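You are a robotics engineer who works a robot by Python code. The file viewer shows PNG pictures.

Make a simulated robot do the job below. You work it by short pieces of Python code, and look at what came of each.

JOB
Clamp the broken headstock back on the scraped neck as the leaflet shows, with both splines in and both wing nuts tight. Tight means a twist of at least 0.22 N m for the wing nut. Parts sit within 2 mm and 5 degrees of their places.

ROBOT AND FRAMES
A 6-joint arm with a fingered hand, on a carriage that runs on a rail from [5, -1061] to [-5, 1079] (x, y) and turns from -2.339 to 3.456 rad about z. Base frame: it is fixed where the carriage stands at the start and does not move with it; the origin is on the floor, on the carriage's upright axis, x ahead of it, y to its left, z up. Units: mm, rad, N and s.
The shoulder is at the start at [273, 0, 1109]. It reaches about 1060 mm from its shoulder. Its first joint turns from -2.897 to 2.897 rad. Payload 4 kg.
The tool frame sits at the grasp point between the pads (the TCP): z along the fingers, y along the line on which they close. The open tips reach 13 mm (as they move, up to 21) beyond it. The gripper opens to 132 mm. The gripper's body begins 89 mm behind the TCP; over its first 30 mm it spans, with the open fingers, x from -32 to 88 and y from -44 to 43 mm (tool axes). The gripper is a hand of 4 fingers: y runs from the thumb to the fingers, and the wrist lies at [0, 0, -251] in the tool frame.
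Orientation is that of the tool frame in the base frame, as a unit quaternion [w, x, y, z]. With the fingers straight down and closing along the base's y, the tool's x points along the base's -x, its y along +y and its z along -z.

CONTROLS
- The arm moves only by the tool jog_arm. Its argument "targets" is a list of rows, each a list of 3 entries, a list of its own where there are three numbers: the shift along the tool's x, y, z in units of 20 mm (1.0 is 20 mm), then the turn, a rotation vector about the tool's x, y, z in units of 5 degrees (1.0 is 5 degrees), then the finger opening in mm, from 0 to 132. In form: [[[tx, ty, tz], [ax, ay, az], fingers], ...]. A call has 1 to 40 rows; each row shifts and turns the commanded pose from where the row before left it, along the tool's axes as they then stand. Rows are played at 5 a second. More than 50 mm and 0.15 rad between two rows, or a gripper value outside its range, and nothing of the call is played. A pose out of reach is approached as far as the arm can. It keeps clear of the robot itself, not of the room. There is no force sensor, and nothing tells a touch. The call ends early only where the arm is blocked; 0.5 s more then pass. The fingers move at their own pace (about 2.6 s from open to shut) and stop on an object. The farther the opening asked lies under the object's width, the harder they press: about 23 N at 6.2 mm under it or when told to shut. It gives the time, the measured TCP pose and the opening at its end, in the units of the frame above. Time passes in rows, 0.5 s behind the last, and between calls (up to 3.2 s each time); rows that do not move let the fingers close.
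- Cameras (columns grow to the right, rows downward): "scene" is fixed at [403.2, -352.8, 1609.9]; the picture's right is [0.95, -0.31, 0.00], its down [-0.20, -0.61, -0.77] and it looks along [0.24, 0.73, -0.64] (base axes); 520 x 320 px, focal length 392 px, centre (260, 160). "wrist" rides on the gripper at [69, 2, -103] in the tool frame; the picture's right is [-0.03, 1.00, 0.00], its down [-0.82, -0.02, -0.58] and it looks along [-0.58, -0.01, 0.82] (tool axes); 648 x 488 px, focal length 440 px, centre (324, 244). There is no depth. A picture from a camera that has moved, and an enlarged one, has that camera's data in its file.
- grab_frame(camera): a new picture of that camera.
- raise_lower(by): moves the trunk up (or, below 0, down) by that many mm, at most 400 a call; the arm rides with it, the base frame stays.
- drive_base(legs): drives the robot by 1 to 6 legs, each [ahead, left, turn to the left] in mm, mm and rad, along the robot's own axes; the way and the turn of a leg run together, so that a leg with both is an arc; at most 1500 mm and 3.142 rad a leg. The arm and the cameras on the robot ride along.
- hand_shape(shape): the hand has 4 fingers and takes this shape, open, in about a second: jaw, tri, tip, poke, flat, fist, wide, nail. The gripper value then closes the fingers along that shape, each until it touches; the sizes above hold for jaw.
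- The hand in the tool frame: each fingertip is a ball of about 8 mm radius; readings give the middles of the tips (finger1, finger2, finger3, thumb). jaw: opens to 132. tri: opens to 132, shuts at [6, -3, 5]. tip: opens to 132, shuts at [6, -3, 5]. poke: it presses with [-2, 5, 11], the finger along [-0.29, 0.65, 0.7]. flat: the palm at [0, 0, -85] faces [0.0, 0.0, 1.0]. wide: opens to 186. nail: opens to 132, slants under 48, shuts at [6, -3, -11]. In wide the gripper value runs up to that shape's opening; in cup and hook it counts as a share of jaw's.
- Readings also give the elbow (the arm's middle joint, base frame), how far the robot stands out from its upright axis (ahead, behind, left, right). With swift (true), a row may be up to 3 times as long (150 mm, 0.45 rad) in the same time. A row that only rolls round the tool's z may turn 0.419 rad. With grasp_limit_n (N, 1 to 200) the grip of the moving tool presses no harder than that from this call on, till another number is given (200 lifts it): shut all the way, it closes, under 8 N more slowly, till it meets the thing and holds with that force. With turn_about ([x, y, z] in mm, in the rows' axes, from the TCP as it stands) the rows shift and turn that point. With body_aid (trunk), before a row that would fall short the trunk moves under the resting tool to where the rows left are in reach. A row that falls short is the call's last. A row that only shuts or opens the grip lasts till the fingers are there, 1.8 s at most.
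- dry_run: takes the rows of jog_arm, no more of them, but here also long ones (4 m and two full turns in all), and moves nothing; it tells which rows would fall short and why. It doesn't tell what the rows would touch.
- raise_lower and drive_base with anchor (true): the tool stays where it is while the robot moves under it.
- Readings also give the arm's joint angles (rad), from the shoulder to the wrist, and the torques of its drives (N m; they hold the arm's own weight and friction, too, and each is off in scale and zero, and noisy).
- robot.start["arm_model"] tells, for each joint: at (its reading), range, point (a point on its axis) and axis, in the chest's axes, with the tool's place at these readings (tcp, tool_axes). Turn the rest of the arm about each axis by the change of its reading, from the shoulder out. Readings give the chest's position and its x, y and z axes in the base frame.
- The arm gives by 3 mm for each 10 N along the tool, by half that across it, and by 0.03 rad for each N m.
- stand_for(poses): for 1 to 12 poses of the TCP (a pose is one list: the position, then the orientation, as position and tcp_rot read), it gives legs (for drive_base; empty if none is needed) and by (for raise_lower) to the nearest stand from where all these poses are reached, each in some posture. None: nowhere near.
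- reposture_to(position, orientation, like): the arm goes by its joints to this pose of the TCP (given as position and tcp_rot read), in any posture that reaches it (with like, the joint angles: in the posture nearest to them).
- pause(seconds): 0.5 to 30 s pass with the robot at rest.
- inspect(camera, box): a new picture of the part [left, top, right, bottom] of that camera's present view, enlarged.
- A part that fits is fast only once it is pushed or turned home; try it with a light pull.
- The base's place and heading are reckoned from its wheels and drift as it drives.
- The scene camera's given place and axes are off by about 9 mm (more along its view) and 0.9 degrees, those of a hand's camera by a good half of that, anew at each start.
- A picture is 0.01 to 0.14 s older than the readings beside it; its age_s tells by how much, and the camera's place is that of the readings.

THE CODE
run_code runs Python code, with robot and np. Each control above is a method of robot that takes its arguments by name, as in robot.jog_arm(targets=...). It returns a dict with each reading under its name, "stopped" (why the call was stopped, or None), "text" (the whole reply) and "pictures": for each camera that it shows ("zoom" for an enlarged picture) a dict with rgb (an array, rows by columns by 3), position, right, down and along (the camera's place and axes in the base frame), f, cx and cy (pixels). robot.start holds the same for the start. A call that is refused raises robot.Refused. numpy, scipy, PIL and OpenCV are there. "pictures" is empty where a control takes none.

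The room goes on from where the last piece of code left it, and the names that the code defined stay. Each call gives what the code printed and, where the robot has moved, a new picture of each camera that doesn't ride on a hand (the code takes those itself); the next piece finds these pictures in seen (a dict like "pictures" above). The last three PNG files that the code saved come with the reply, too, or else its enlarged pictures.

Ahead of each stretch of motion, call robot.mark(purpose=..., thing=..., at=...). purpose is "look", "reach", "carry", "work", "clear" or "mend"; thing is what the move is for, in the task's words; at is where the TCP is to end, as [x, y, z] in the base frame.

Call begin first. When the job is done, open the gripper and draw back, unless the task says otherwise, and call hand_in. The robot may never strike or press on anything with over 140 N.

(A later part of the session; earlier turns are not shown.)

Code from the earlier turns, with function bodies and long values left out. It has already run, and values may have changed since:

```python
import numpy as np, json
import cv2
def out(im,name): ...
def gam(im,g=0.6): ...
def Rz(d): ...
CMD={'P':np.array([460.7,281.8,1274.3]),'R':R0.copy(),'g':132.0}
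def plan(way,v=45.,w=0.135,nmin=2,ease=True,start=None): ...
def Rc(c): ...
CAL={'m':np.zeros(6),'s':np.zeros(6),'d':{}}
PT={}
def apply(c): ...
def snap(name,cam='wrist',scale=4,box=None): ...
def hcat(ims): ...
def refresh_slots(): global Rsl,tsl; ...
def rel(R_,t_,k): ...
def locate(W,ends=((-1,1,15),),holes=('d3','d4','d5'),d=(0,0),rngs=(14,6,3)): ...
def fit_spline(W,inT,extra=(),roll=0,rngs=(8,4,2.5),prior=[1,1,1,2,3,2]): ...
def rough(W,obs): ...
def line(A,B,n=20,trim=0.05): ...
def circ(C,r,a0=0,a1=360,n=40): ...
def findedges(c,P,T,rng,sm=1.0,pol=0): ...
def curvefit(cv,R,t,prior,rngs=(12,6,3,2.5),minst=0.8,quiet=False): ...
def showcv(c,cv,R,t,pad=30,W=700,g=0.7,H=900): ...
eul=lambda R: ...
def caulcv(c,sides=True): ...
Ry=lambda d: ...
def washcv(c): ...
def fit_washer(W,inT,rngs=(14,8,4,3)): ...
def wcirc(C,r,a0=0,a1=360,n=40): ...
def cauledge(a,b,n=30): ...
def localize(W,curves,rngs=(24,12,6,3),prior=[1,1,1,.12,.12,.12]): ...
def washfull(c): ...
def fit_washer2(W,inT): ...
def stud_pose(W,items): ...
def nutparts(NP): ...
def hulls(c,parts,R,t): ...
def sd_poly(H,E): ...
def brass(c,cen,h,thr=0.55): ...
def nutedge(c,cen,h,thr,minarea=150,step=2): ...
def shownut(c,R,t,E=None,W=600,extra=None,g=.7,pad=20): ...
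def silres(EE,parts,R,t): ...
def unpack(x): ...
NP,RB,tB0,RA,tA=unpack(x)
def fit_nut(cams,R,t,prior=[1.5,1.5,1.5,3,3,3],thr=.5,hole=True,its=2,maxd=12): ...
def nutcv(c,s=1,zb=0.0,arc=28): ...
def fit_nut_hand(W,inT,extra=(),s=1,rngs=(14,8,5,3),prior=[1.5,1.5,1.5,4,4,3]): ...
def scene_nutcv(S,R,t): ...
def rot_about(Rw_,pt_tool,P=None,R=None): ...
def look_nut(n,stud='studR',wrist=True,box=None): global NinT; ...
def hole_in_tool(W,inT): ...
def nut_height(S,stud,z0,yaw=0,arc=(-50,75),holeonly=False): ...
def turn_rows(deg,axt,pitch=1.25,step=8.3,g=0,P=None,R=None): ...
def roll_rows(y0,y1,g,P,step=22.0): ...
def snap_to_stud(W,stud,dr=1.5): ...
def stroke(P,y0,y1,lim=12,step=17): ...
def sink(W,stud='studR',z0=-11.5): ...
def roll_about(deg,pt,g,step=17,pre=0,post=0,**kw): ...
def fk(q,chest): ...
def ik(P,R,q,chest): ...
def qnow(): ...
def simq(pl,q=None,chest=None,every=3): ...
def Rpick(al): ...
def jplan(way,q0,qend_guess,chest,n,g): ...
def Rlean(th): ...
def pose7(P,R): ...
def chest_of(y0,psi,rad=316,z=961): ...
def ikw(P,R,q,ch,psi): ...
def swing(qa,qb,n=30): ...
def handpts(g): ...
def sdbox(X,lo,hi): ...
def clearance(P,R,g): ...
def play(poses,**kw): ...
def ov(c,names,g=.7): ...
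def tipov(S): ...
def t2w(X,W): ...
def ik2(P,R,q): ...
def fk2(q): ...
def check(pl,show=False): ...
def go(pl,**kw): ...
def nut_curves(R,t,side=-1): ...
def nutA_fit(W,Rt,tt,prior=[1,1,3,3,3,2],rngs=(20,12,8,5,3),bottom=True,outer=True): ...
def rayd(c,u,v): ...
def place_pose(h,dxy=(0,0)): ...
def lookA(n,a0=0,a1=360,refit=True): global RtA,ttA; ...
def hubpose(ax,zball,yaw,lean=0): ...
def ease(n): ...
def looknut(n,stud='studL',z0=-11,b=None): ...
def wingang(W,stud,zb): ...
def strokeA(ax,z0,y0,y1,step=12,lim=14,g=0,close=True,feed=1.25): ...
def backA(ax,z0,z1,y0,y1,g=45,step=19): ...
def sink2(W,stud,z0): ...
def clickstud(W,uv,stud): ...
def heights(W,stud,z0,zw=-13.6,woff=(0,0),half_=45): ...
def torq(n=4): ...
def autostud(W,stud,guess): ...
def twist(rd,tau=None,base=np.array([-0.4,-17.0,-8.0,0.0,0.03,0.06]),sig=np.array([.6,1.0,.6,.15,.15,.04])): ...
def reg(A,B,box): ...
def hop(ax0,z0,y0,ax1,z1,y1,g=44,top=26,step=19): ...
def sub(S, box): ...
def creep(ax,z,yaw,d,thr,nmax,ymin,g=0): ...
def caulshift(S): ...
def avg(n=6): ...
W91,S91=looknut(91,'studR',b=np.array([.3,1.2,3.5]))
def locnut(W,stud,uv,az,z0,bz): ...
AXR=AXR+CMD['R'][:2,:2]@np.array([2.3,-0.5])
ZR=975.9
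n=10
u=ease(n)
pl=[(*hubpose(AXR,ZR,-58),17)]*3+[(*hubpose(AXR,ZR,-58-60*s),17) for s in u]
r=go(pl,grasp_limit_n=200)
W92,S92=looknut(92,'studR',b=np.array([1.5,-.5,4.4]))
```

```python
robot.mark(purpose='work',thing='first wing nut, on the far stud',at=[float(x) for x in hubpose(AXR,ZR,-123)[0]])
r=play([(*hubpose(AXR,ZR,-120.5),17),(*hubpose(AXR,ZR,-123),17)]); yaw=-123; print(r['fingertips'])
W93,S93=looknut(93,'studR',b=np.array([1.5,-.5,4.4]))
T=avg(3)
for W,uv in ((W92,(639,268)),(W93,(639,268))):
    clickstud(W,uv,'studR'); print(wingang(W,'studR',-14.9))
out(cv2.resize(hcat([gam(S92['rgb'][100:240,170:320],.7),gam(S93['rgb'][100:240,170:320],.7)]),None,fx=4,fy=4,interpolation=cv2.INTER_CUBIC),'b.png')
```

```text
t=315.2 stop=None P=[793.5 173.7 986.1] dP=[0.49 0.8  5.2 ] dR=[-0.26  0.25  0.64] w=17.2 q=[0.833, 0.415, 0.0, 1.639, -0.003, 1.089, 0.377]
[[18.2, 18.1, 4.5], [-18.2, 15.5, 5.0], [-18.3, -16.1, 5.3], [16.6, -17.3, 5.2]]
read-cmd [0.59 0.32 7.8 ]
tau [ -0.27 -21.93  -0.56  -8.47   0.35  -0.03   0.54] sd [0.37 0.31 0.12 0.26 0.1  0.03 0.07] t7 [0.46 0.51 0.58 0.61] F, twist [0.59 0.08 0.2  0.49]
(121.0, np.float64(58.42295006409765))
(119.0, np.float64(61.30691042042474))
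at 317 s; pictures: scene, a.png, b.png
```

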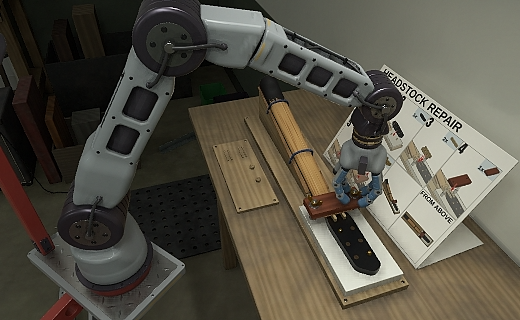

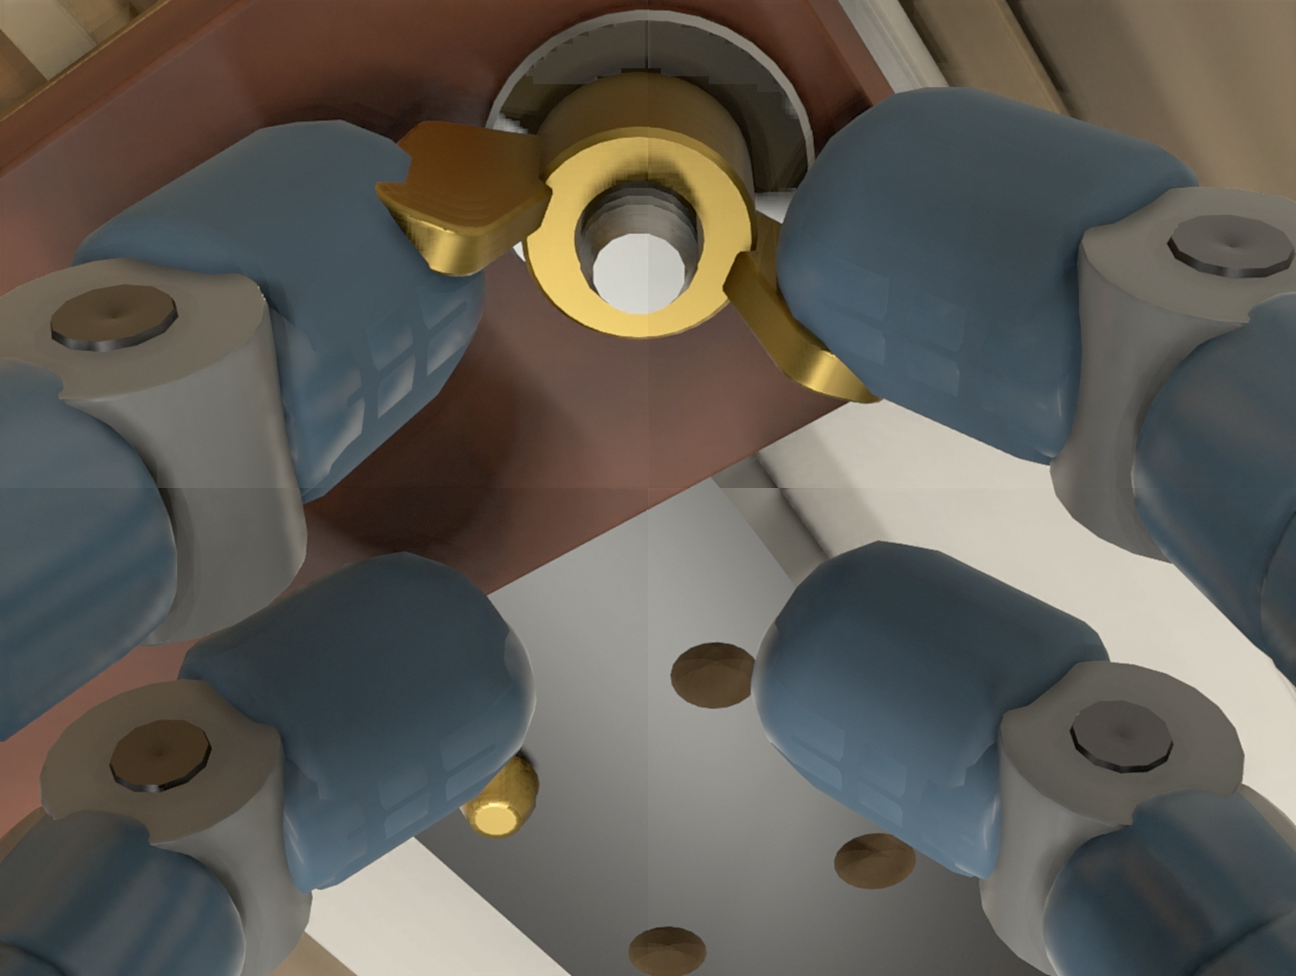

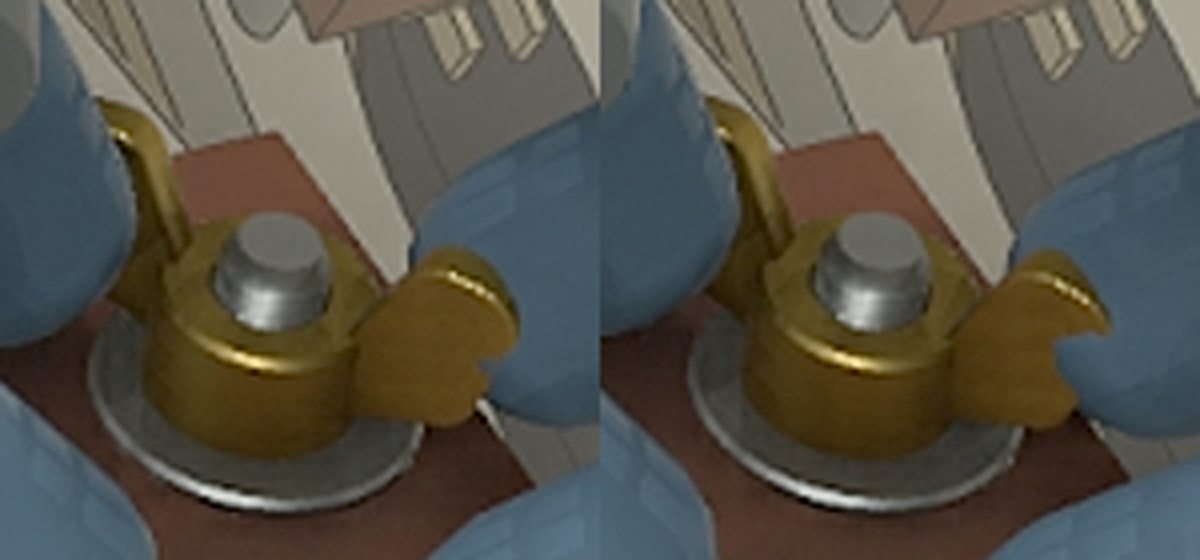

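```python
AXL=AXR-np.array([100.0,0.65]); ZL=975.6
robot.mark(purpose='clear',thing='first wing nut, on the far stud',at=[float(x) for x in hubpose(AXR,ZR+20,-112)[0]])
pl0=[(*hubpose(AXR,ZR,-117),30),(*hubpose(AXR,ZR+5,-113),40)]
way=[(*hubpose(AXR,ZR+20,-109),42),(*hubpose((AXR+AXL)/2,ZR+30,-97),42),(*hubpose(AXL,ZL+20,-85),40),(*hubpose(AXL,ZL,-83),36)]
pl=plan(way,v=[10,28,28,9],start=pl0[-1]); check(pl0+pl,show=True)
r=go(pl0)
robot.mark(purpose='reach',thing='second wing nut, on the near stud',at=[float(x) for x in pl[-1][0]])
r=go(pl); yaw=-83; print(r['joint torques'],r['fingertips'])
W94,S94=looknut(94,'studL',b=np.array([1.5,-.5,4.4]))
```

```text
rows 11 qmin [ 0.83  0.21  1.61 -0.    0.98 -0.36] qmax [0.88 0.42 1.93 0.   1.12 0.38] step [0.01 0.08 0.1  0.   0.04 0.13] end [ 0.88  0.23  1.93  0.    0.98 -0.36] clear (-7.0, 'nutB') at 0
[794.67 171.98 980.9 ] [0.83 0.42 1.65 0.   1.08 0.28] (-7.0, 'nutB')
[795.83 171.46 985.9 ] [0.83 0.42 1.64 0.   1.09 0.21] (-1.7, 'nutB')
[796.53 171.39 990.32] [0.83 0.41 1.63 0.   1.1  0.19] (-0.8, 'nutB')
[797.01 171.16 998.03] [0.83 0.41 1.61 0.   1.12 0.16] (0.4, 'nutB')
[ 787.2   170.64 1005.71] [0.84 0.38 1.63 0.   1.12 0.06] (2.4, 'nutB')
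[ 754.31  169.95 1010.81] [ 0.85  0.31  1.73  0.    1.1  -0.07] (7.5, 'nutB')
[ 722.09  169.68 1007.32] [ 0.87  0.24  1.84  0.    1.06 -0.21] (12.0, 'stud')
[704.55 169.58 999.8 ] [ 0.88  0.21  1.9   0.    1.03 -0.32] (17.3, 'stud')
[704.62 169.59 991.93] [ 0.88  0.22  1.91  0.    1.01 -0.34] (11.1, 'caul')
[704.91 169.62 984.59] [ 0.88  0.23  1.92  0.    0.99 -0.35] (3.8, 'caul')
[705.19 169.65 980.6 ] [ 0.88  0.23  1.93  0.    0.98 -0.36] (-0.2, 'caul')
t=317.6 stop=None P=[797.  172.6 991.5] dP=[1.17 1.14 5.6 ] dR=[-0.13  0.19  0.16] w=40.3 q=[0.836, 0.415, 0.0, 1.623, -0.002, 1.105, 0.209]
t=319.8 stop=None P=[706.3 167.7 985.1] dP=[ 1.11 -1.95  4.5 ] dR=[ 0.    0.   -0.19] w=35.6 q=[0.876, 0.23, 0.0, 1.916, -0.002, 0.993, -0.351]
[-0.44, -17.05, -0.45, -7.44, -0.04, -0.05, 0.11] [[18.6, 26.6, 4.8], [-17.9, 26.3, 5.6], [-18.5, -25.7, 5.1], [18.8, -26.1, 5.2]]
read-cmd [ 0.77 -0.44  6.62]
at 320 s; pictures: scene, a.png, b.png
```

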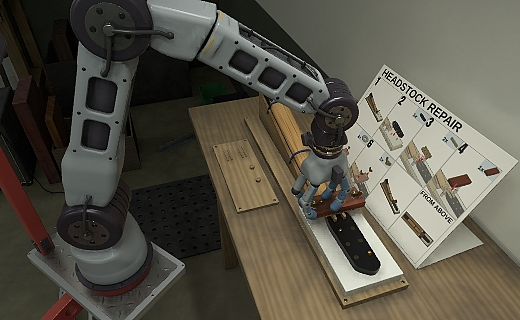

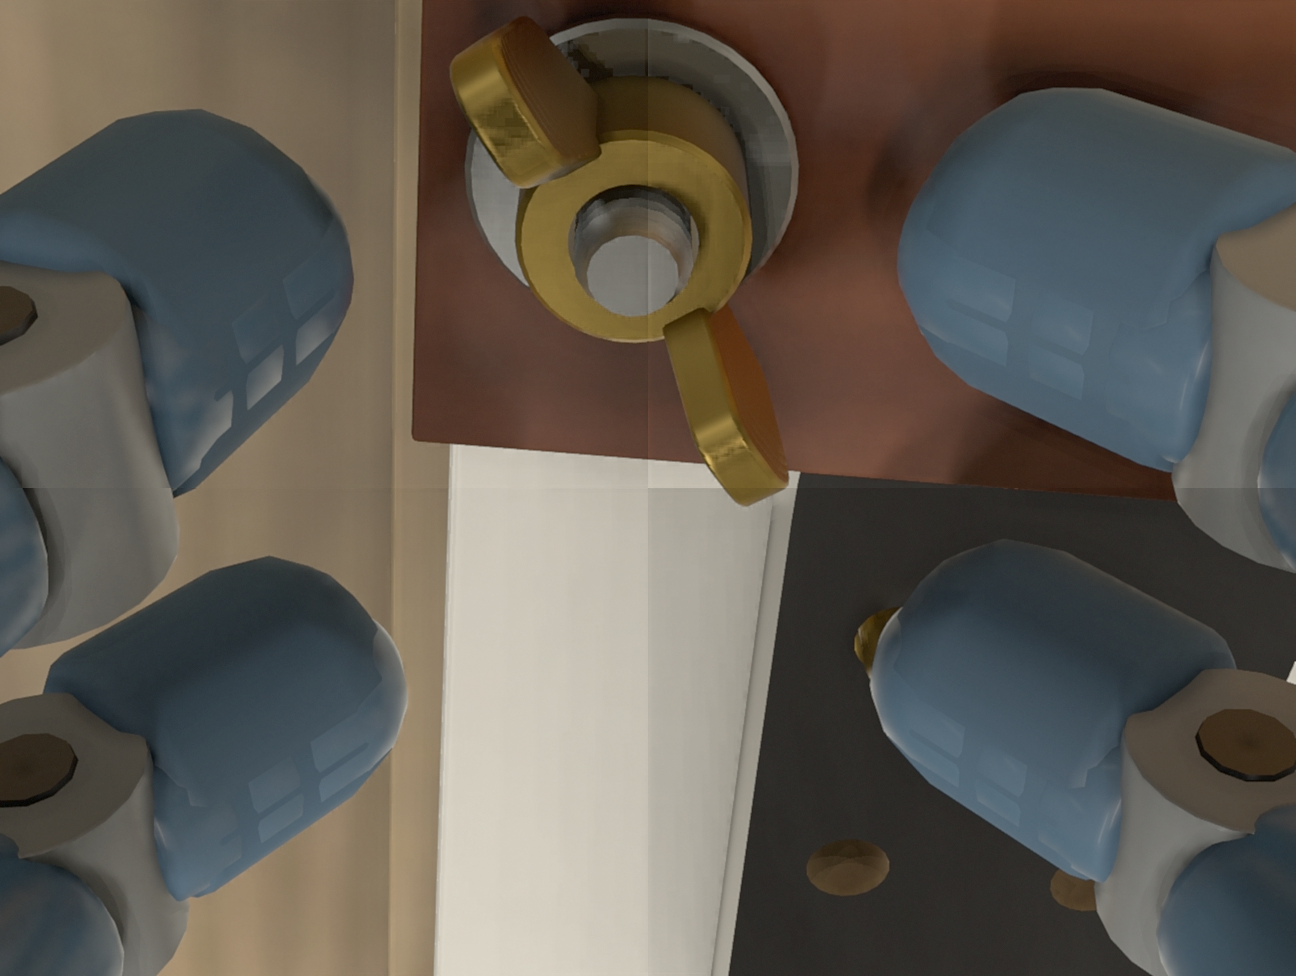

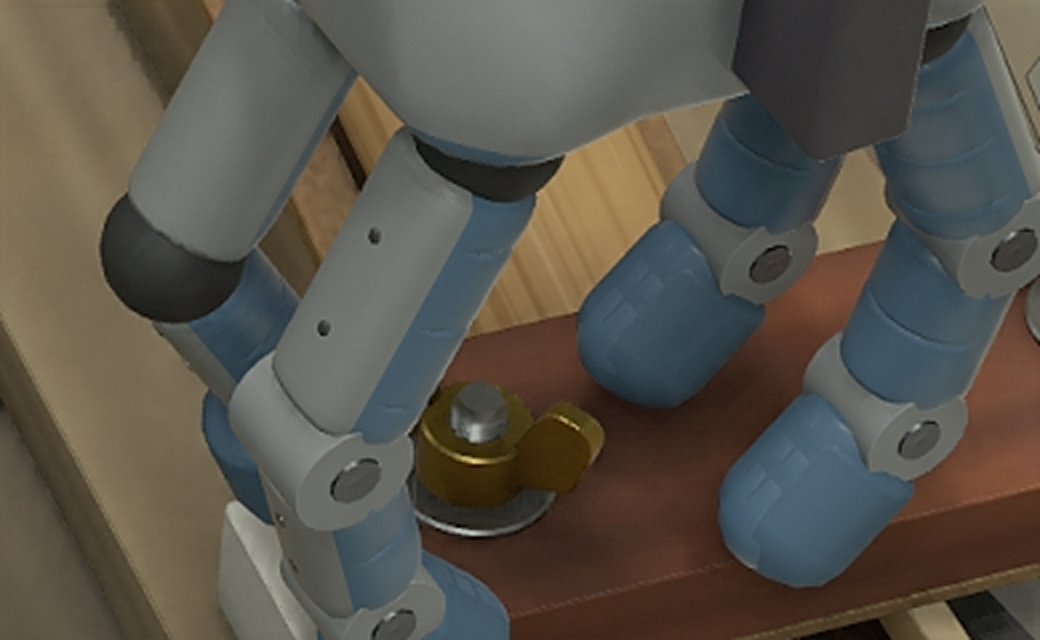

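```python
print(clickstud(W94,(633,276),'studL'),wingang(W94,'studL',-14.85),W94['tR'].T@(PT['studL']-W94['tP']))
BASE=np.array([-0.45,-17.0,-7.8,-0.02,0.0,0.05])
robot.mark(purpose='work',thing='second wing nut, on the near stud',at=[float(x) for x in hubpose(AXL,ZL,-140)[0]])
n=6; u=ease(n)
pl=[(*hubpose(AXL,ZL,-83),17)]*2+[(*hubpose(AXL,ZL,-83-31*s),17) for s in u]
r=go(pl,grasp_limit_n=200); yaw=-114; w=twist(r,base=BASE); print(yaw,r['joint torques'],w)
for i in range(7):
    if w[3]>0.30 or abs(w[:3]).max()>9: break
    d=float(np.clip((0.46-w[3])/0.045,3,9))
    r=play([(*hubpose(AXL,ZL,yaw-d/2),17),(*hubpose(AXL,ZL,yaw-d),17)]); yaw-=d; w=twist(r,base=BASE); print(yaw,r['joint torques'],w)
W95,S95=looknut(95,'studL',b=np.array([1.5,-.5,4.4]))
T=avg(2)
```

```text
2.917549856229878 (126.0, np.float64(28.962017479728544)) [19.02  0.14  2.13]
t=323.3 stop=None P=[696.6 169.9 986.5] dP=[ 1.06 -1.03  5.9 ] dR=[-0.06  0.1   0.08] w=17.4 q=[0.88, 0.213, 0.0, 1.943, -0.002, 0.99, 0.183]
-114 [-0.64, -16.27, -0.38, -8.15, 0.15, -0.26, 0.08] [0.88 0.97 0.85 0.01]
t=324.2 stop=None P=[695.  172.2 985.5] dP=[ 1.99 -0.05  4.9 ] dR=[-0.01  0.26  0.49] w=16.5 q=[0.878, 0.208, 0.0, 1.951, 0.0, 0.986, 0.335]
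-123.0 [0.28, -14.86, -0.44, -7.92, 0.18, -0.33, 0.26] [0.61 1.44 2.73 0.19]
t=325.1 stop=None P=[691.8 173.9 986.2] dP=[0.36 0.55 5.6 ] dR=[0.05 0.15 0.46] w=17.3 q=[0.876, 0.201, 0.0, 1.958, 0.0, 0.983, 0.442]
-129.02181076344743 [-1.71, -15.44, -0.31, -7.56, 0.42, 0.04, 0.28] [ 1.9  -0.78  1.91  0.24]
t=326.0 stop=None P=[690.1 174.4 984.7] dP=[-0.15  0.03  4.1 ] dR=[-0.04  0.11  0.36] w=17.7 q=[0.874, 0.199, 0.0, 1.963, -0.002, 0.981, 0.532]
-133.9487729063769 [-0.41, -15.87, -0.35, -7.45, 0.27, -0.07, 0.33] [0.8  0.01 1.88 0.28]
t=326.8 stop=None P=[690.1 175.7 985.7] dP=[0.74 0.43 5.1 ] dR=[ 0.04 -0.11  0.4 ] w=16.6 q=[0.873, 0.197, 0.0, 1.967, -0.002, 0.977, 0.604]
-137.9427529295367 [-0.71, -15.1, -0.46, -6.84, 0.36, -0.07, 0.36] [ 1.26 -0.3   3.66  0.31]
read-cmd [0.82 1.36 6.73]
tau [ -0.43 -15.42  -0.55  -7.25   0.2   -0.05   0.35] sd [0.24 0.8  0.16 0.52 0.15 0.08 0.06] t7 [0.36 0.29 0.4 ] F, twist [0.59 0.06 2.61 0.3 ]
at 328 s; pictures: scene, a.png, b.png
```

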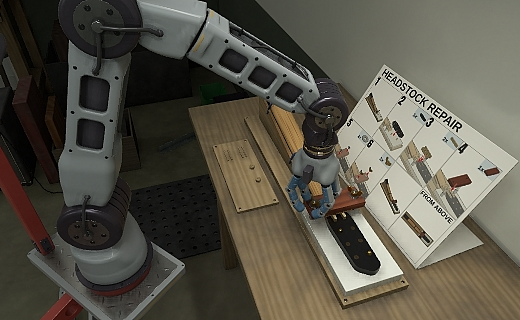

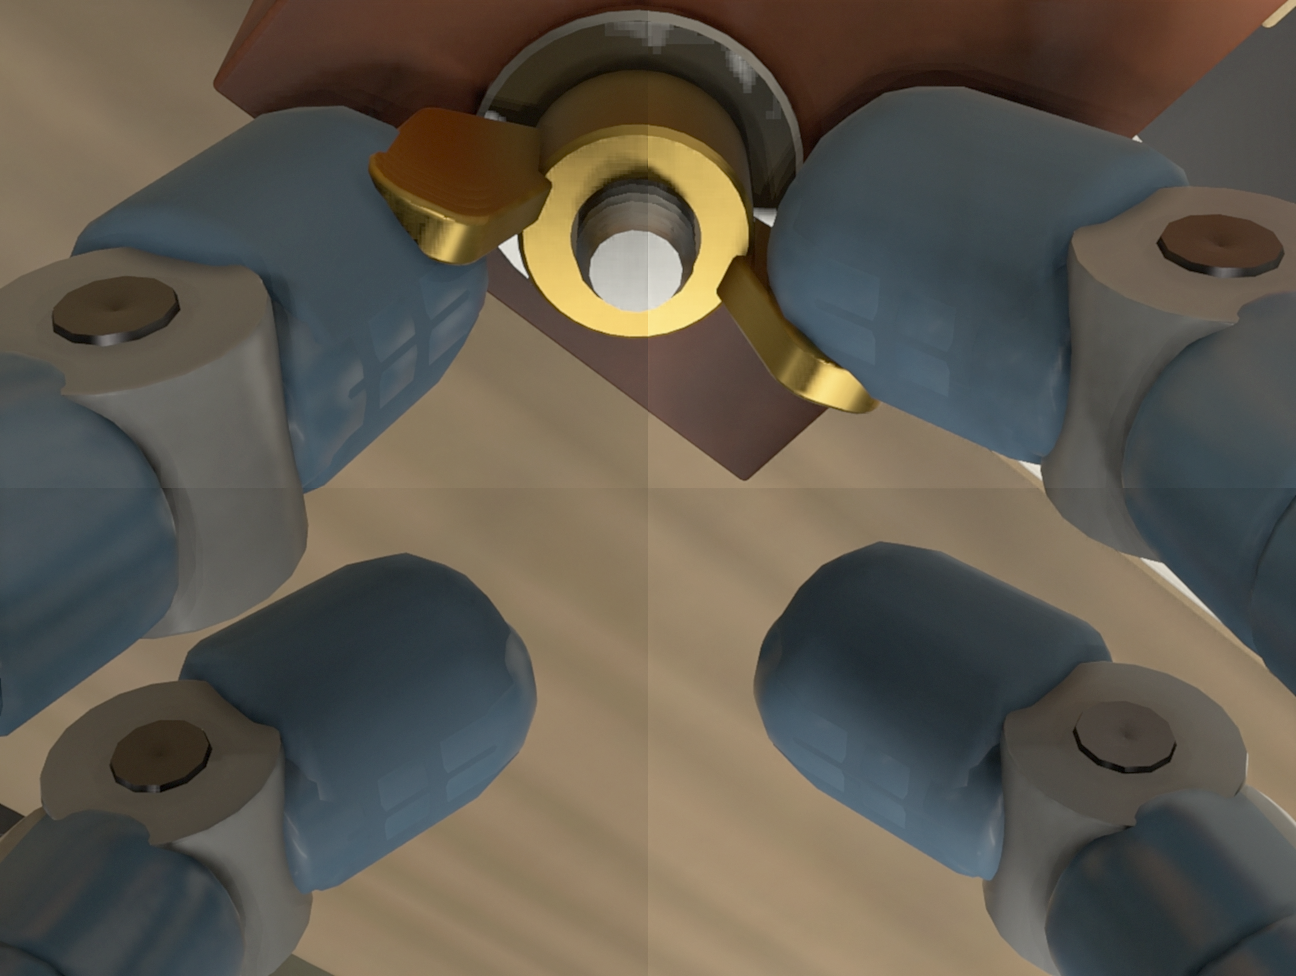

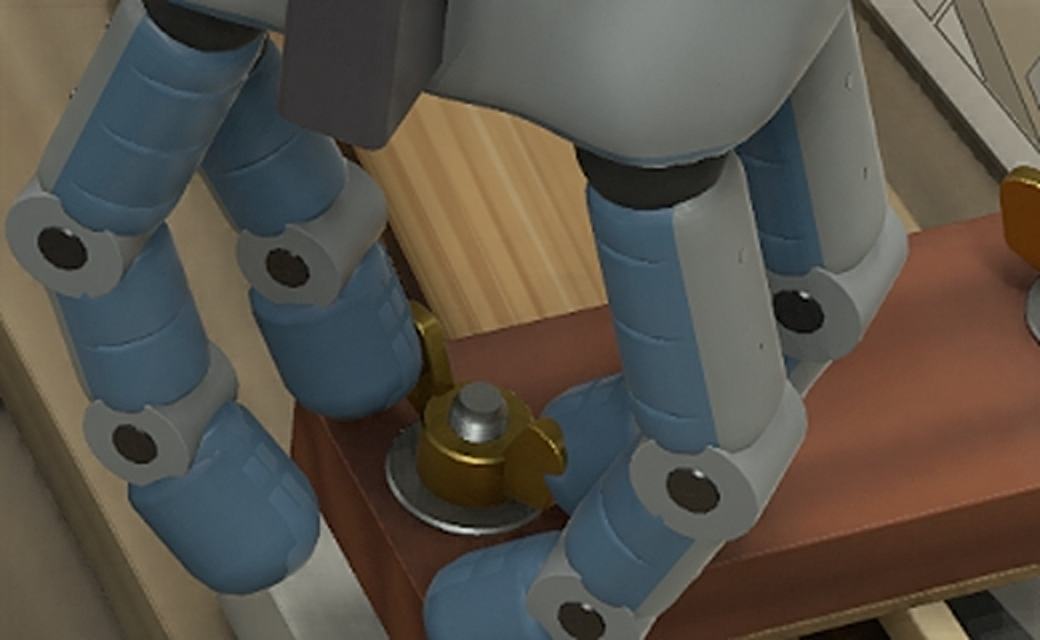

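```python
robot.mark(purpose='work',thing='second wing nut, on the near stud',at=[float(x) for x in hubpose(AXL,ZL,yaw-5)[0]])
r=play([(*hubpose(AXL,ZL,yaw-2.5),17),(*hubpose(AXL,ZL,yaw-5),17)]); yaw-=5
W96,S96=looknut(96,'studL',b=np.array([1.5,-.5,4.4]))
T=avg(3)
for W in (W95,W96):
    clickstud(W,(636,270),'studL'); print(wingang(W,'studL',-14.9))
out(cv2.resize(hcat([gam(S95['rgb'][140:280,170:320],.7),gam(S96['rgb'][140:280,170:320],.7)]),None,fx=4,fy=4,interpolation=cv2.INTER_CUBIC),'b.png')
```

```text
t=328.4 stop=None P=[689.9 177.2 986.7] dP=[1.57 0.73 6.1 ] dR=[-0.07 -0.15  0.75] w=17.5 q=[0.869, 0.192, 0.0, 1.97, -0.002, 0.977, 0.688]
read-cmd [ 1.76 -0.79  7.22]
tau [ -0.27 -15.85  -0.52  -7.57   0.21   0.21   0.26] sd [0.39 0.06 0.06 0.42 0.11 0.18 0.04] t7 [0.26 0.21 0.31 0.27] F, twist [-0.02 -0.74  0.9   0.23]
(104.0, np.float64(61.47238248722681))
(100.0, np.float64(62.13536974638566))
at 330 s; pictures: scene, a.png, b.png
```

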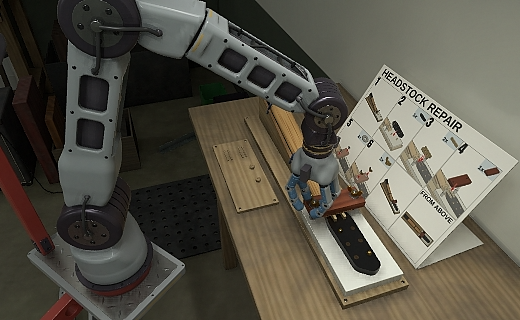

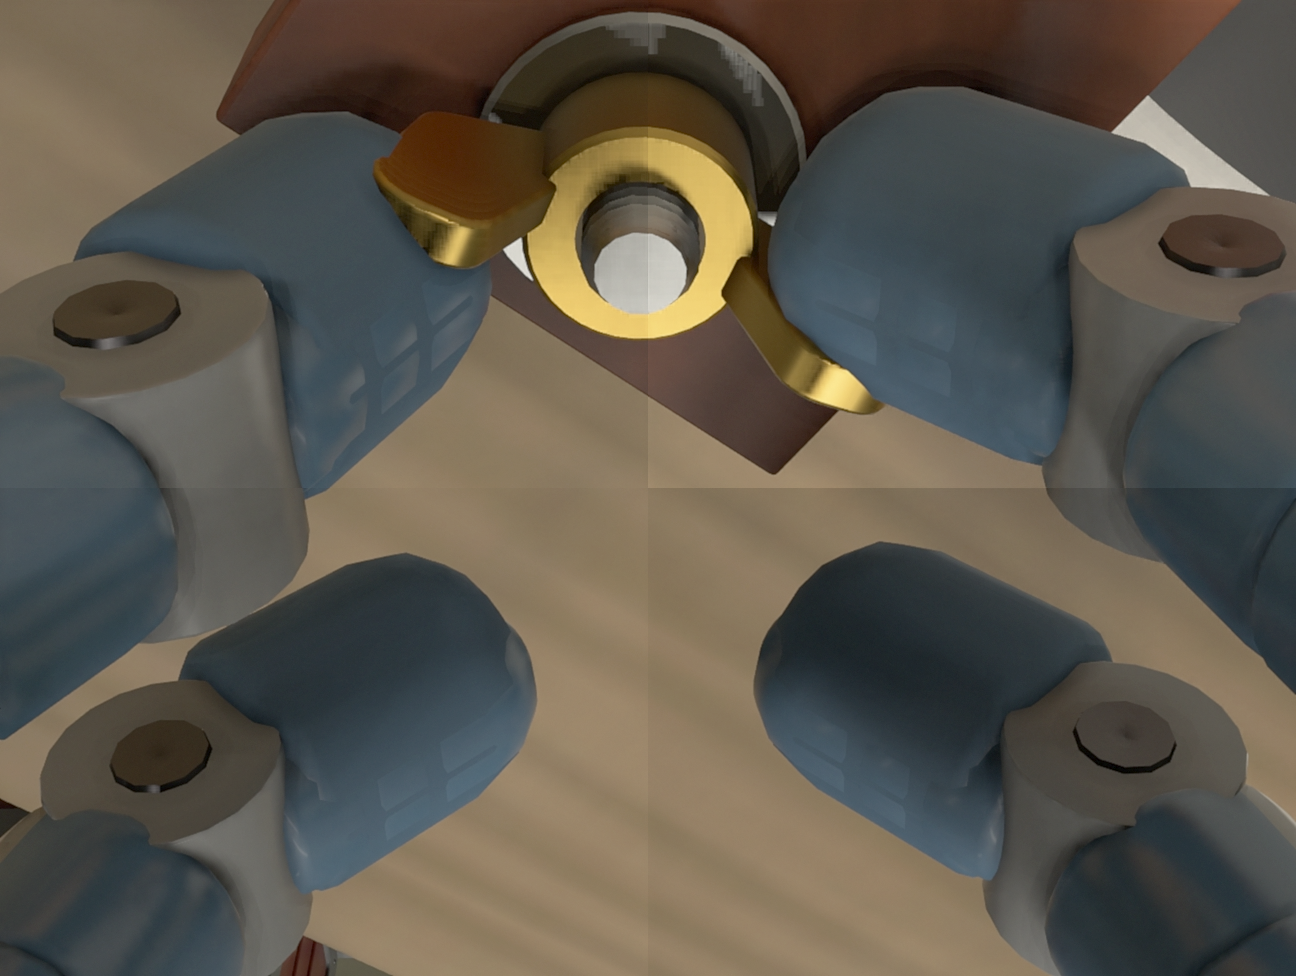

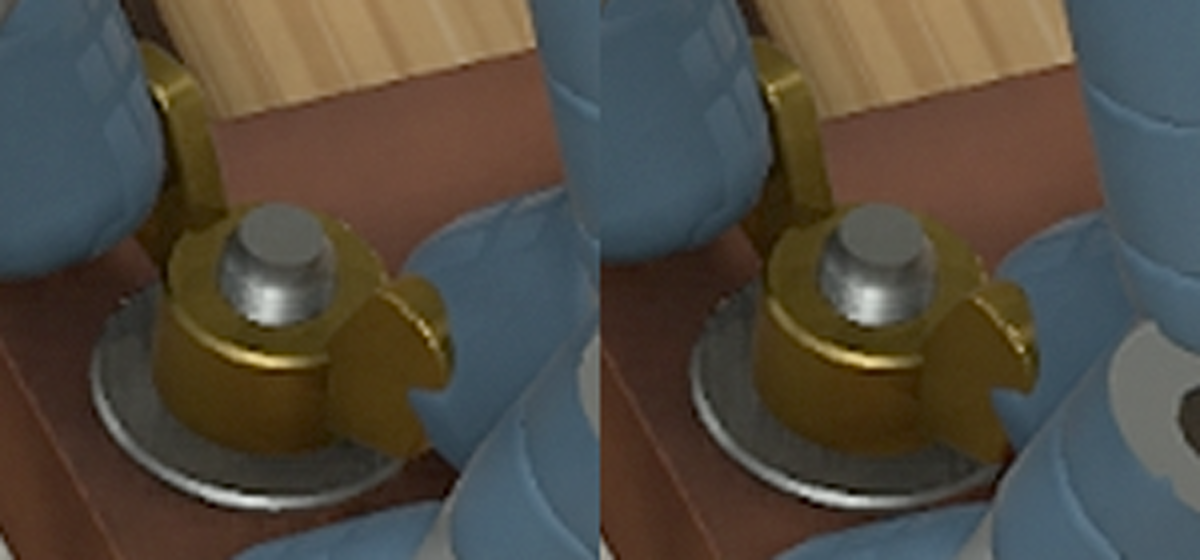

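```python
robot.mark(purpose='work',thing='second wing nut, on the near stud',at=[float(x) for x in hubpose(AXL,ZL,yaw-20)[0]])
for i in range(5):
    d=5.
    r=play([(*hubpose(AXL,ZL,yaw-d/2),17),(*hubpose(AXL,ZL,yaw-d),17)]); yaw-=d; w=twist(r,base=BASE); print(yaw,r['joint torques'],w)
    if w[3]>0.37 or abs(w[:3]).max()>9: break
W97,S97=looknut(97,'studL',b=np.array([1.5,-.5,4.4]))
T=avg(2)
clickstud(W97,(638,272),'studL'); print(wingang(W97,'studL',-14.9))
```

```text
t=330.8 stop=None P=[689.  178.4 985.2] dP=[1.6  0.63 4.6 ] dR=[0.   0.   0.35] w=19.2 q=[0.869, 0.192, 0.0, 1.974, 0.002, 0.974, 0.778]
-147.9427529295367 [-0.47, -15.65, -0.75, -7.54, 0.21, 0.03, 0.36] [ 0.41 -0.23  1.71  0.31]
t=331.7 stop=None P=[688.4 179.3 983.9] dP=[1.8  0.16 3.3 ] dR=[-0.06 -0.25  0.49] w=17.5 q=[0.866, 0.188, 0.0, 1.977, 0.0, 0.97, 0.871]
-152.9427529295367 [-0.13, -16.12, -0.59, -6.6, 0.1, 0.67, 0.28] [-1.92 -1.54  0.91  0.26]
t=332.6 stop=None P=[688.3 181.2 984.4] dP=[2.39 0.63 3.8 ] dR=[0.2  0.16 0.54] w=17.8 q=[0.864, 0.188, 0.0, 1.976, 0.003, 0.977, 0.955]
-157.9427529295367 [0.41, -14.79, -0.6, -5.77, -0.26, 0.69, 0.32] [-2.84 -0.06  3.57  0.27]
t=333.5 stop=None P=[686.7 182.1 984.7] dP=[1.34 0.04 4.1 ] dR=[ 0.02 -0.11  0.44] w=16.3 q=[0.859, 0.185, 0.0, 1.981, -0.002, 0.974, 1.051]
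-162.9427529295367 [0.28, -15.25, -0.76, -5.79, -0.22, 0.7, 0.42] [-2.9   0.1   3.08  0.37]
t=334.4 stop=None P=[687.1 184.1 985.1] dP=[2.17 0.51 4.5 ] dR=[0.23 0.02 0.46] w=17.4 q=[0.857, 0.185, 0.0, 1.981, 0.003, 0.977, 1.138]
-167.9427529295367 [0.35, -15.27, -0.3, -6.82, -0.16, 0.74, 0.41] [-2.87  0.23  1.24  0.35]
read-cmd [2.75 1.21 5.79]
tau [  0.32 -15.37  -0.38  -6.42  -0.16   0.81   0.39] sd [0.15 0.13 0.14 0.38 0.05 0.06 0.02] t7 [0.41 0.38 0.38] F, twist [-3.15  0.03  1.58  0.34]
(76.0, np.float64(63.440468911119666))
at 335 s; pictures: scene, a.png, b.png
```

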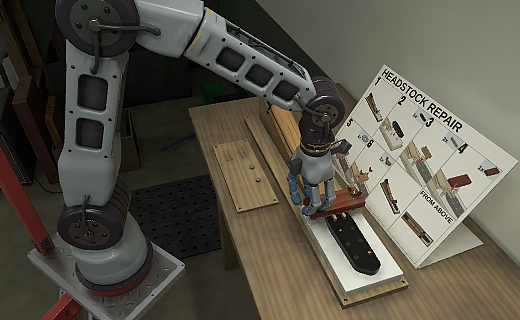

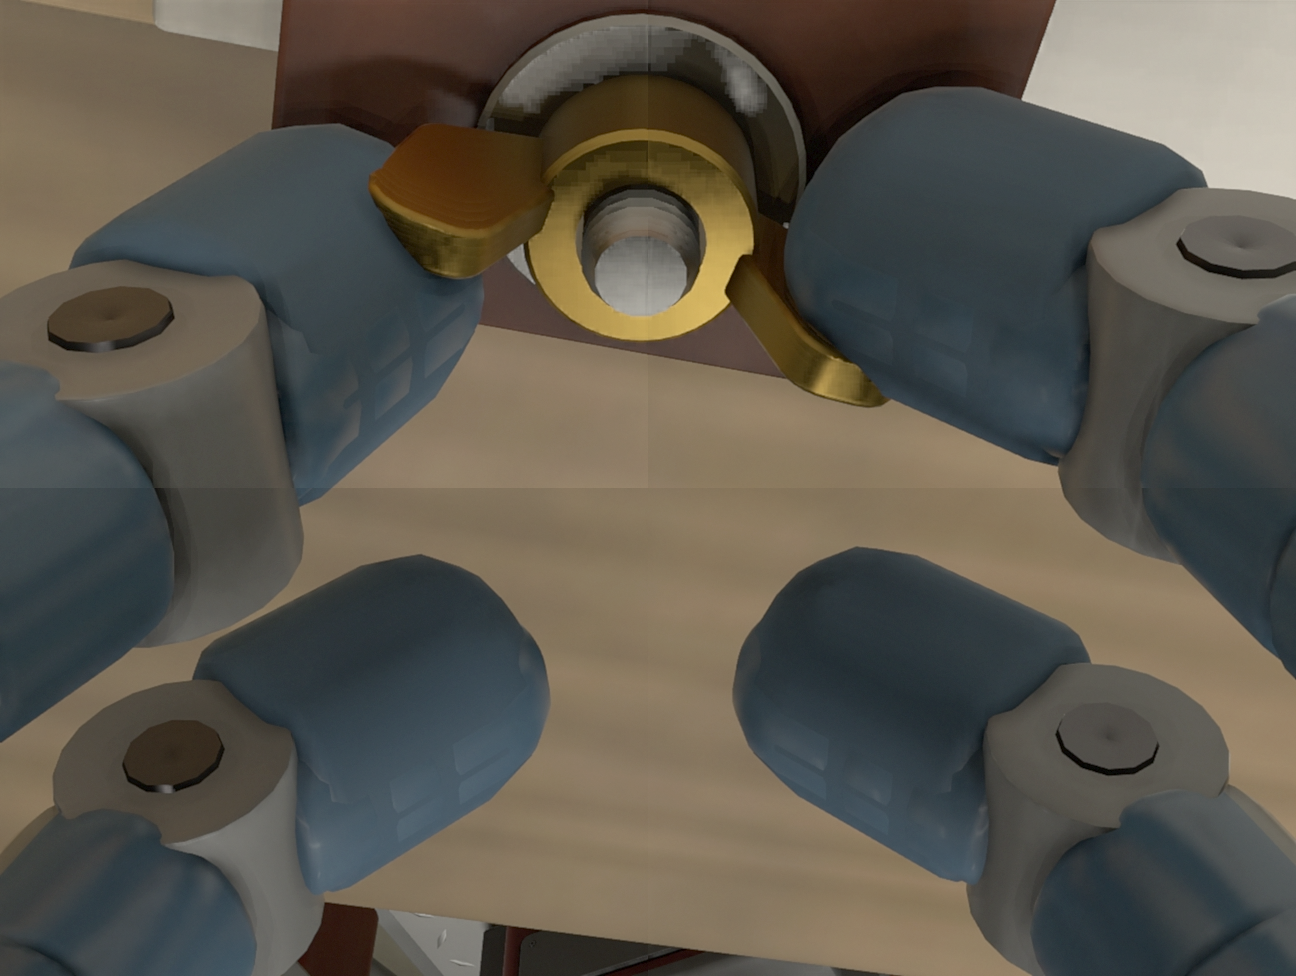

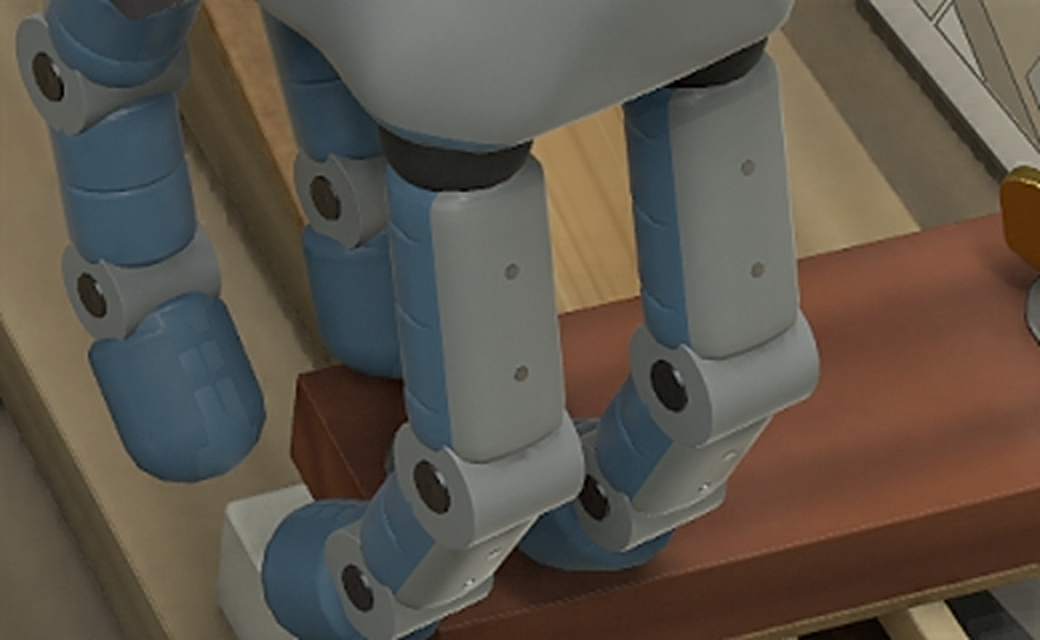

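```python
robot.mark(purpose='work',thing='second wing nut, on the near stud',at=[float(x) for x in hubpose(AXL,ZL,yaw-10)[0]])
AXL=AXL+[.4,0]
r=play([(*hubpose(AXL,ZL,yaw-d),17) for d in (3,7,10)]); yaw-=10; print(twist(r,base=BASE))
W98,S98=looknut(98,'studL',b=np.array([1.5,-.5,4.4]))
T=avg(3)
clickstud(W98,(640,275),'studL'); print(wingang(W98,'studL',-15))
S98r=snap('S98r','scene',box=[325,170,390,210])
out(cv2.resize(hcat([gam(S93['rgb'][100:240,170:320],.7),gam(S98r['rgb'][100:240,170:320],.7)]),None,fx=4,fy=4,interpolation=cv2.INTER_CUBIC),'b.png')
```

```text
t=336.6 stop=None P=[688.  187.5 985.6] dP=[3.11 0.77 5.  ] dR=[-0.23 -0.12  0.58] w=17.9 q=[0.848, 0.182, 0.0, 1.986, -0.003, 0.97, 1.326]
[-2.7   0.19  3.23  0.4 ]
read-cmd [ 1.82 -0.03  5.42]
tau [  0.03 -14.99  -0.44  -6.04   0.07   0.9    0.41] sd [0.34 0.13 0.07 0.15 0.06 0.12 0.04] t7 [0.45 0.36 0.43 0.38] F, twist [-3.12 -0.36  2.33  0.36]
(67.0, np.float64(64.37806071367481))
at 338 s; pictures: scene, a.png, b.png
```

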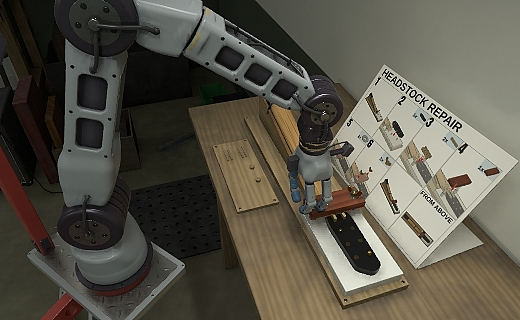

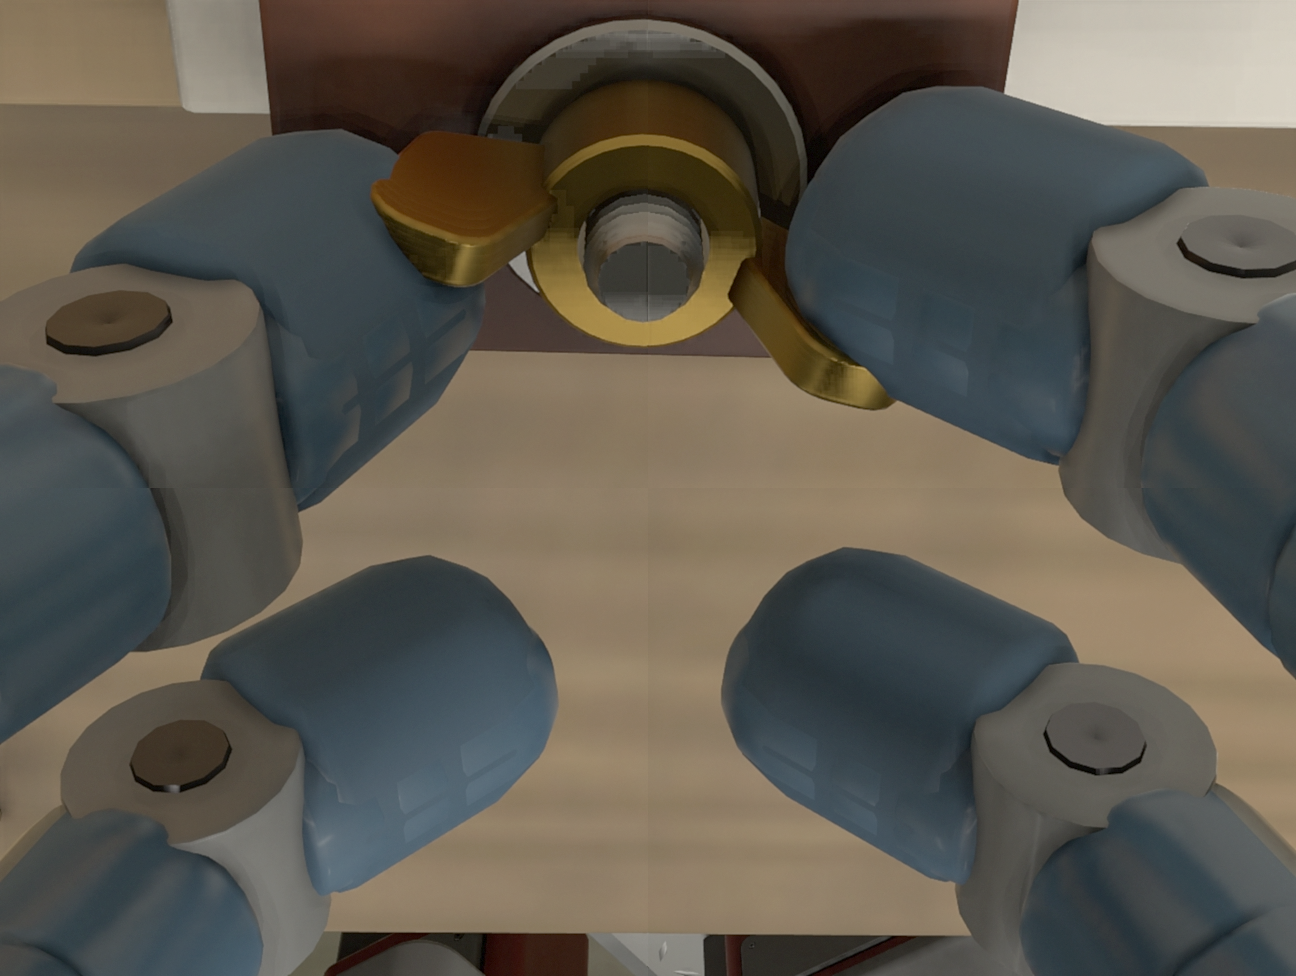

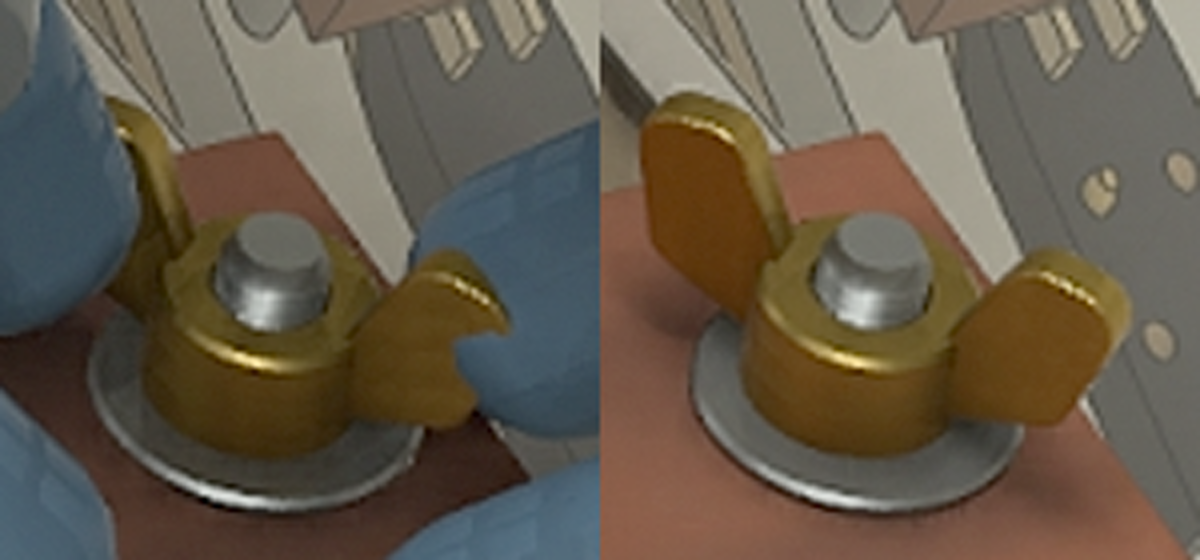

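```python
robot.mark(purpose='clear',thing='second wing nut, on the near stud',at=[float(x) for x in hubpose(AXL,ZL+20,-160)[0]])
pl0=[(*hubpose(AXL,ZL,yaw+6),30),(*hubpose(AXL,ZL+5,yaw+12),40)]
way=[(*hubpose(AXL,ZL+20,yaw+26),42),(*hubpose((AXR+AXL)/2,ZR+30,-125),42),(*hubpose(AXR,ZR+20,-100),40),(*hubpose(AXR,ZR,-93),34)]
pl=plan(way,v=[10,28,28,9],start=pl0[-1]); check(pl0+pl)
r=go(pl0)
robot.mark(purpose='reach',thing='first wing nut, on the far stud',at=[float(x) for x in pl[-1][0]])
r=go(pl); yaw=-93; print(r['joint torques'],r['fingertips'])
W99,S99=looknut(99,'studR',b=np.array([1.5,-.5,4.4]))
```

```text
rows 15 qmin [ 0.83  0.17  1.6  -0.    0.96 -0.14] qmax [0.87 0.44 1.99 0.   1.13 1.33] step [0.01 0.05 0.07 0.   0.02 0.13] end [ 0.83  0.44  1.62  0.    1.09 -0.14] clear (-2.4, 'nutB') at 14
t=339.0 stop=None P=[686.4 183.5 989.7] dP=[0.91 0.53 4.1 ] dR=[-0.21 -0.14 -0.16] w=39.8 q=[0.857, 0.178, 0.0, 1.979, -0.003, 0.983, 1.117]
t=342.1 stop=None P=[802.6 170.5 984.8] dP=[0.58 0.36 3.9 ] dR=[-0.24  0.25  0.08] w=32.8 q=[0.834, 0.436, 0.0, 1.609, -0.003, 1.1, -0.138]
[-0.23, -21.69, -0.65, -8.43, -0.01, 0.09, 0.06] [[18.3, 25.1, 5.0], [-17.9, 25.3, 6.3], [-18.7, -25.1, 4.9], [18.5, -24.8, 5.5]]
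read-cmd [1.14 0.6  6.15]
at 342 s; pictures: scene, a.png, b.png
```

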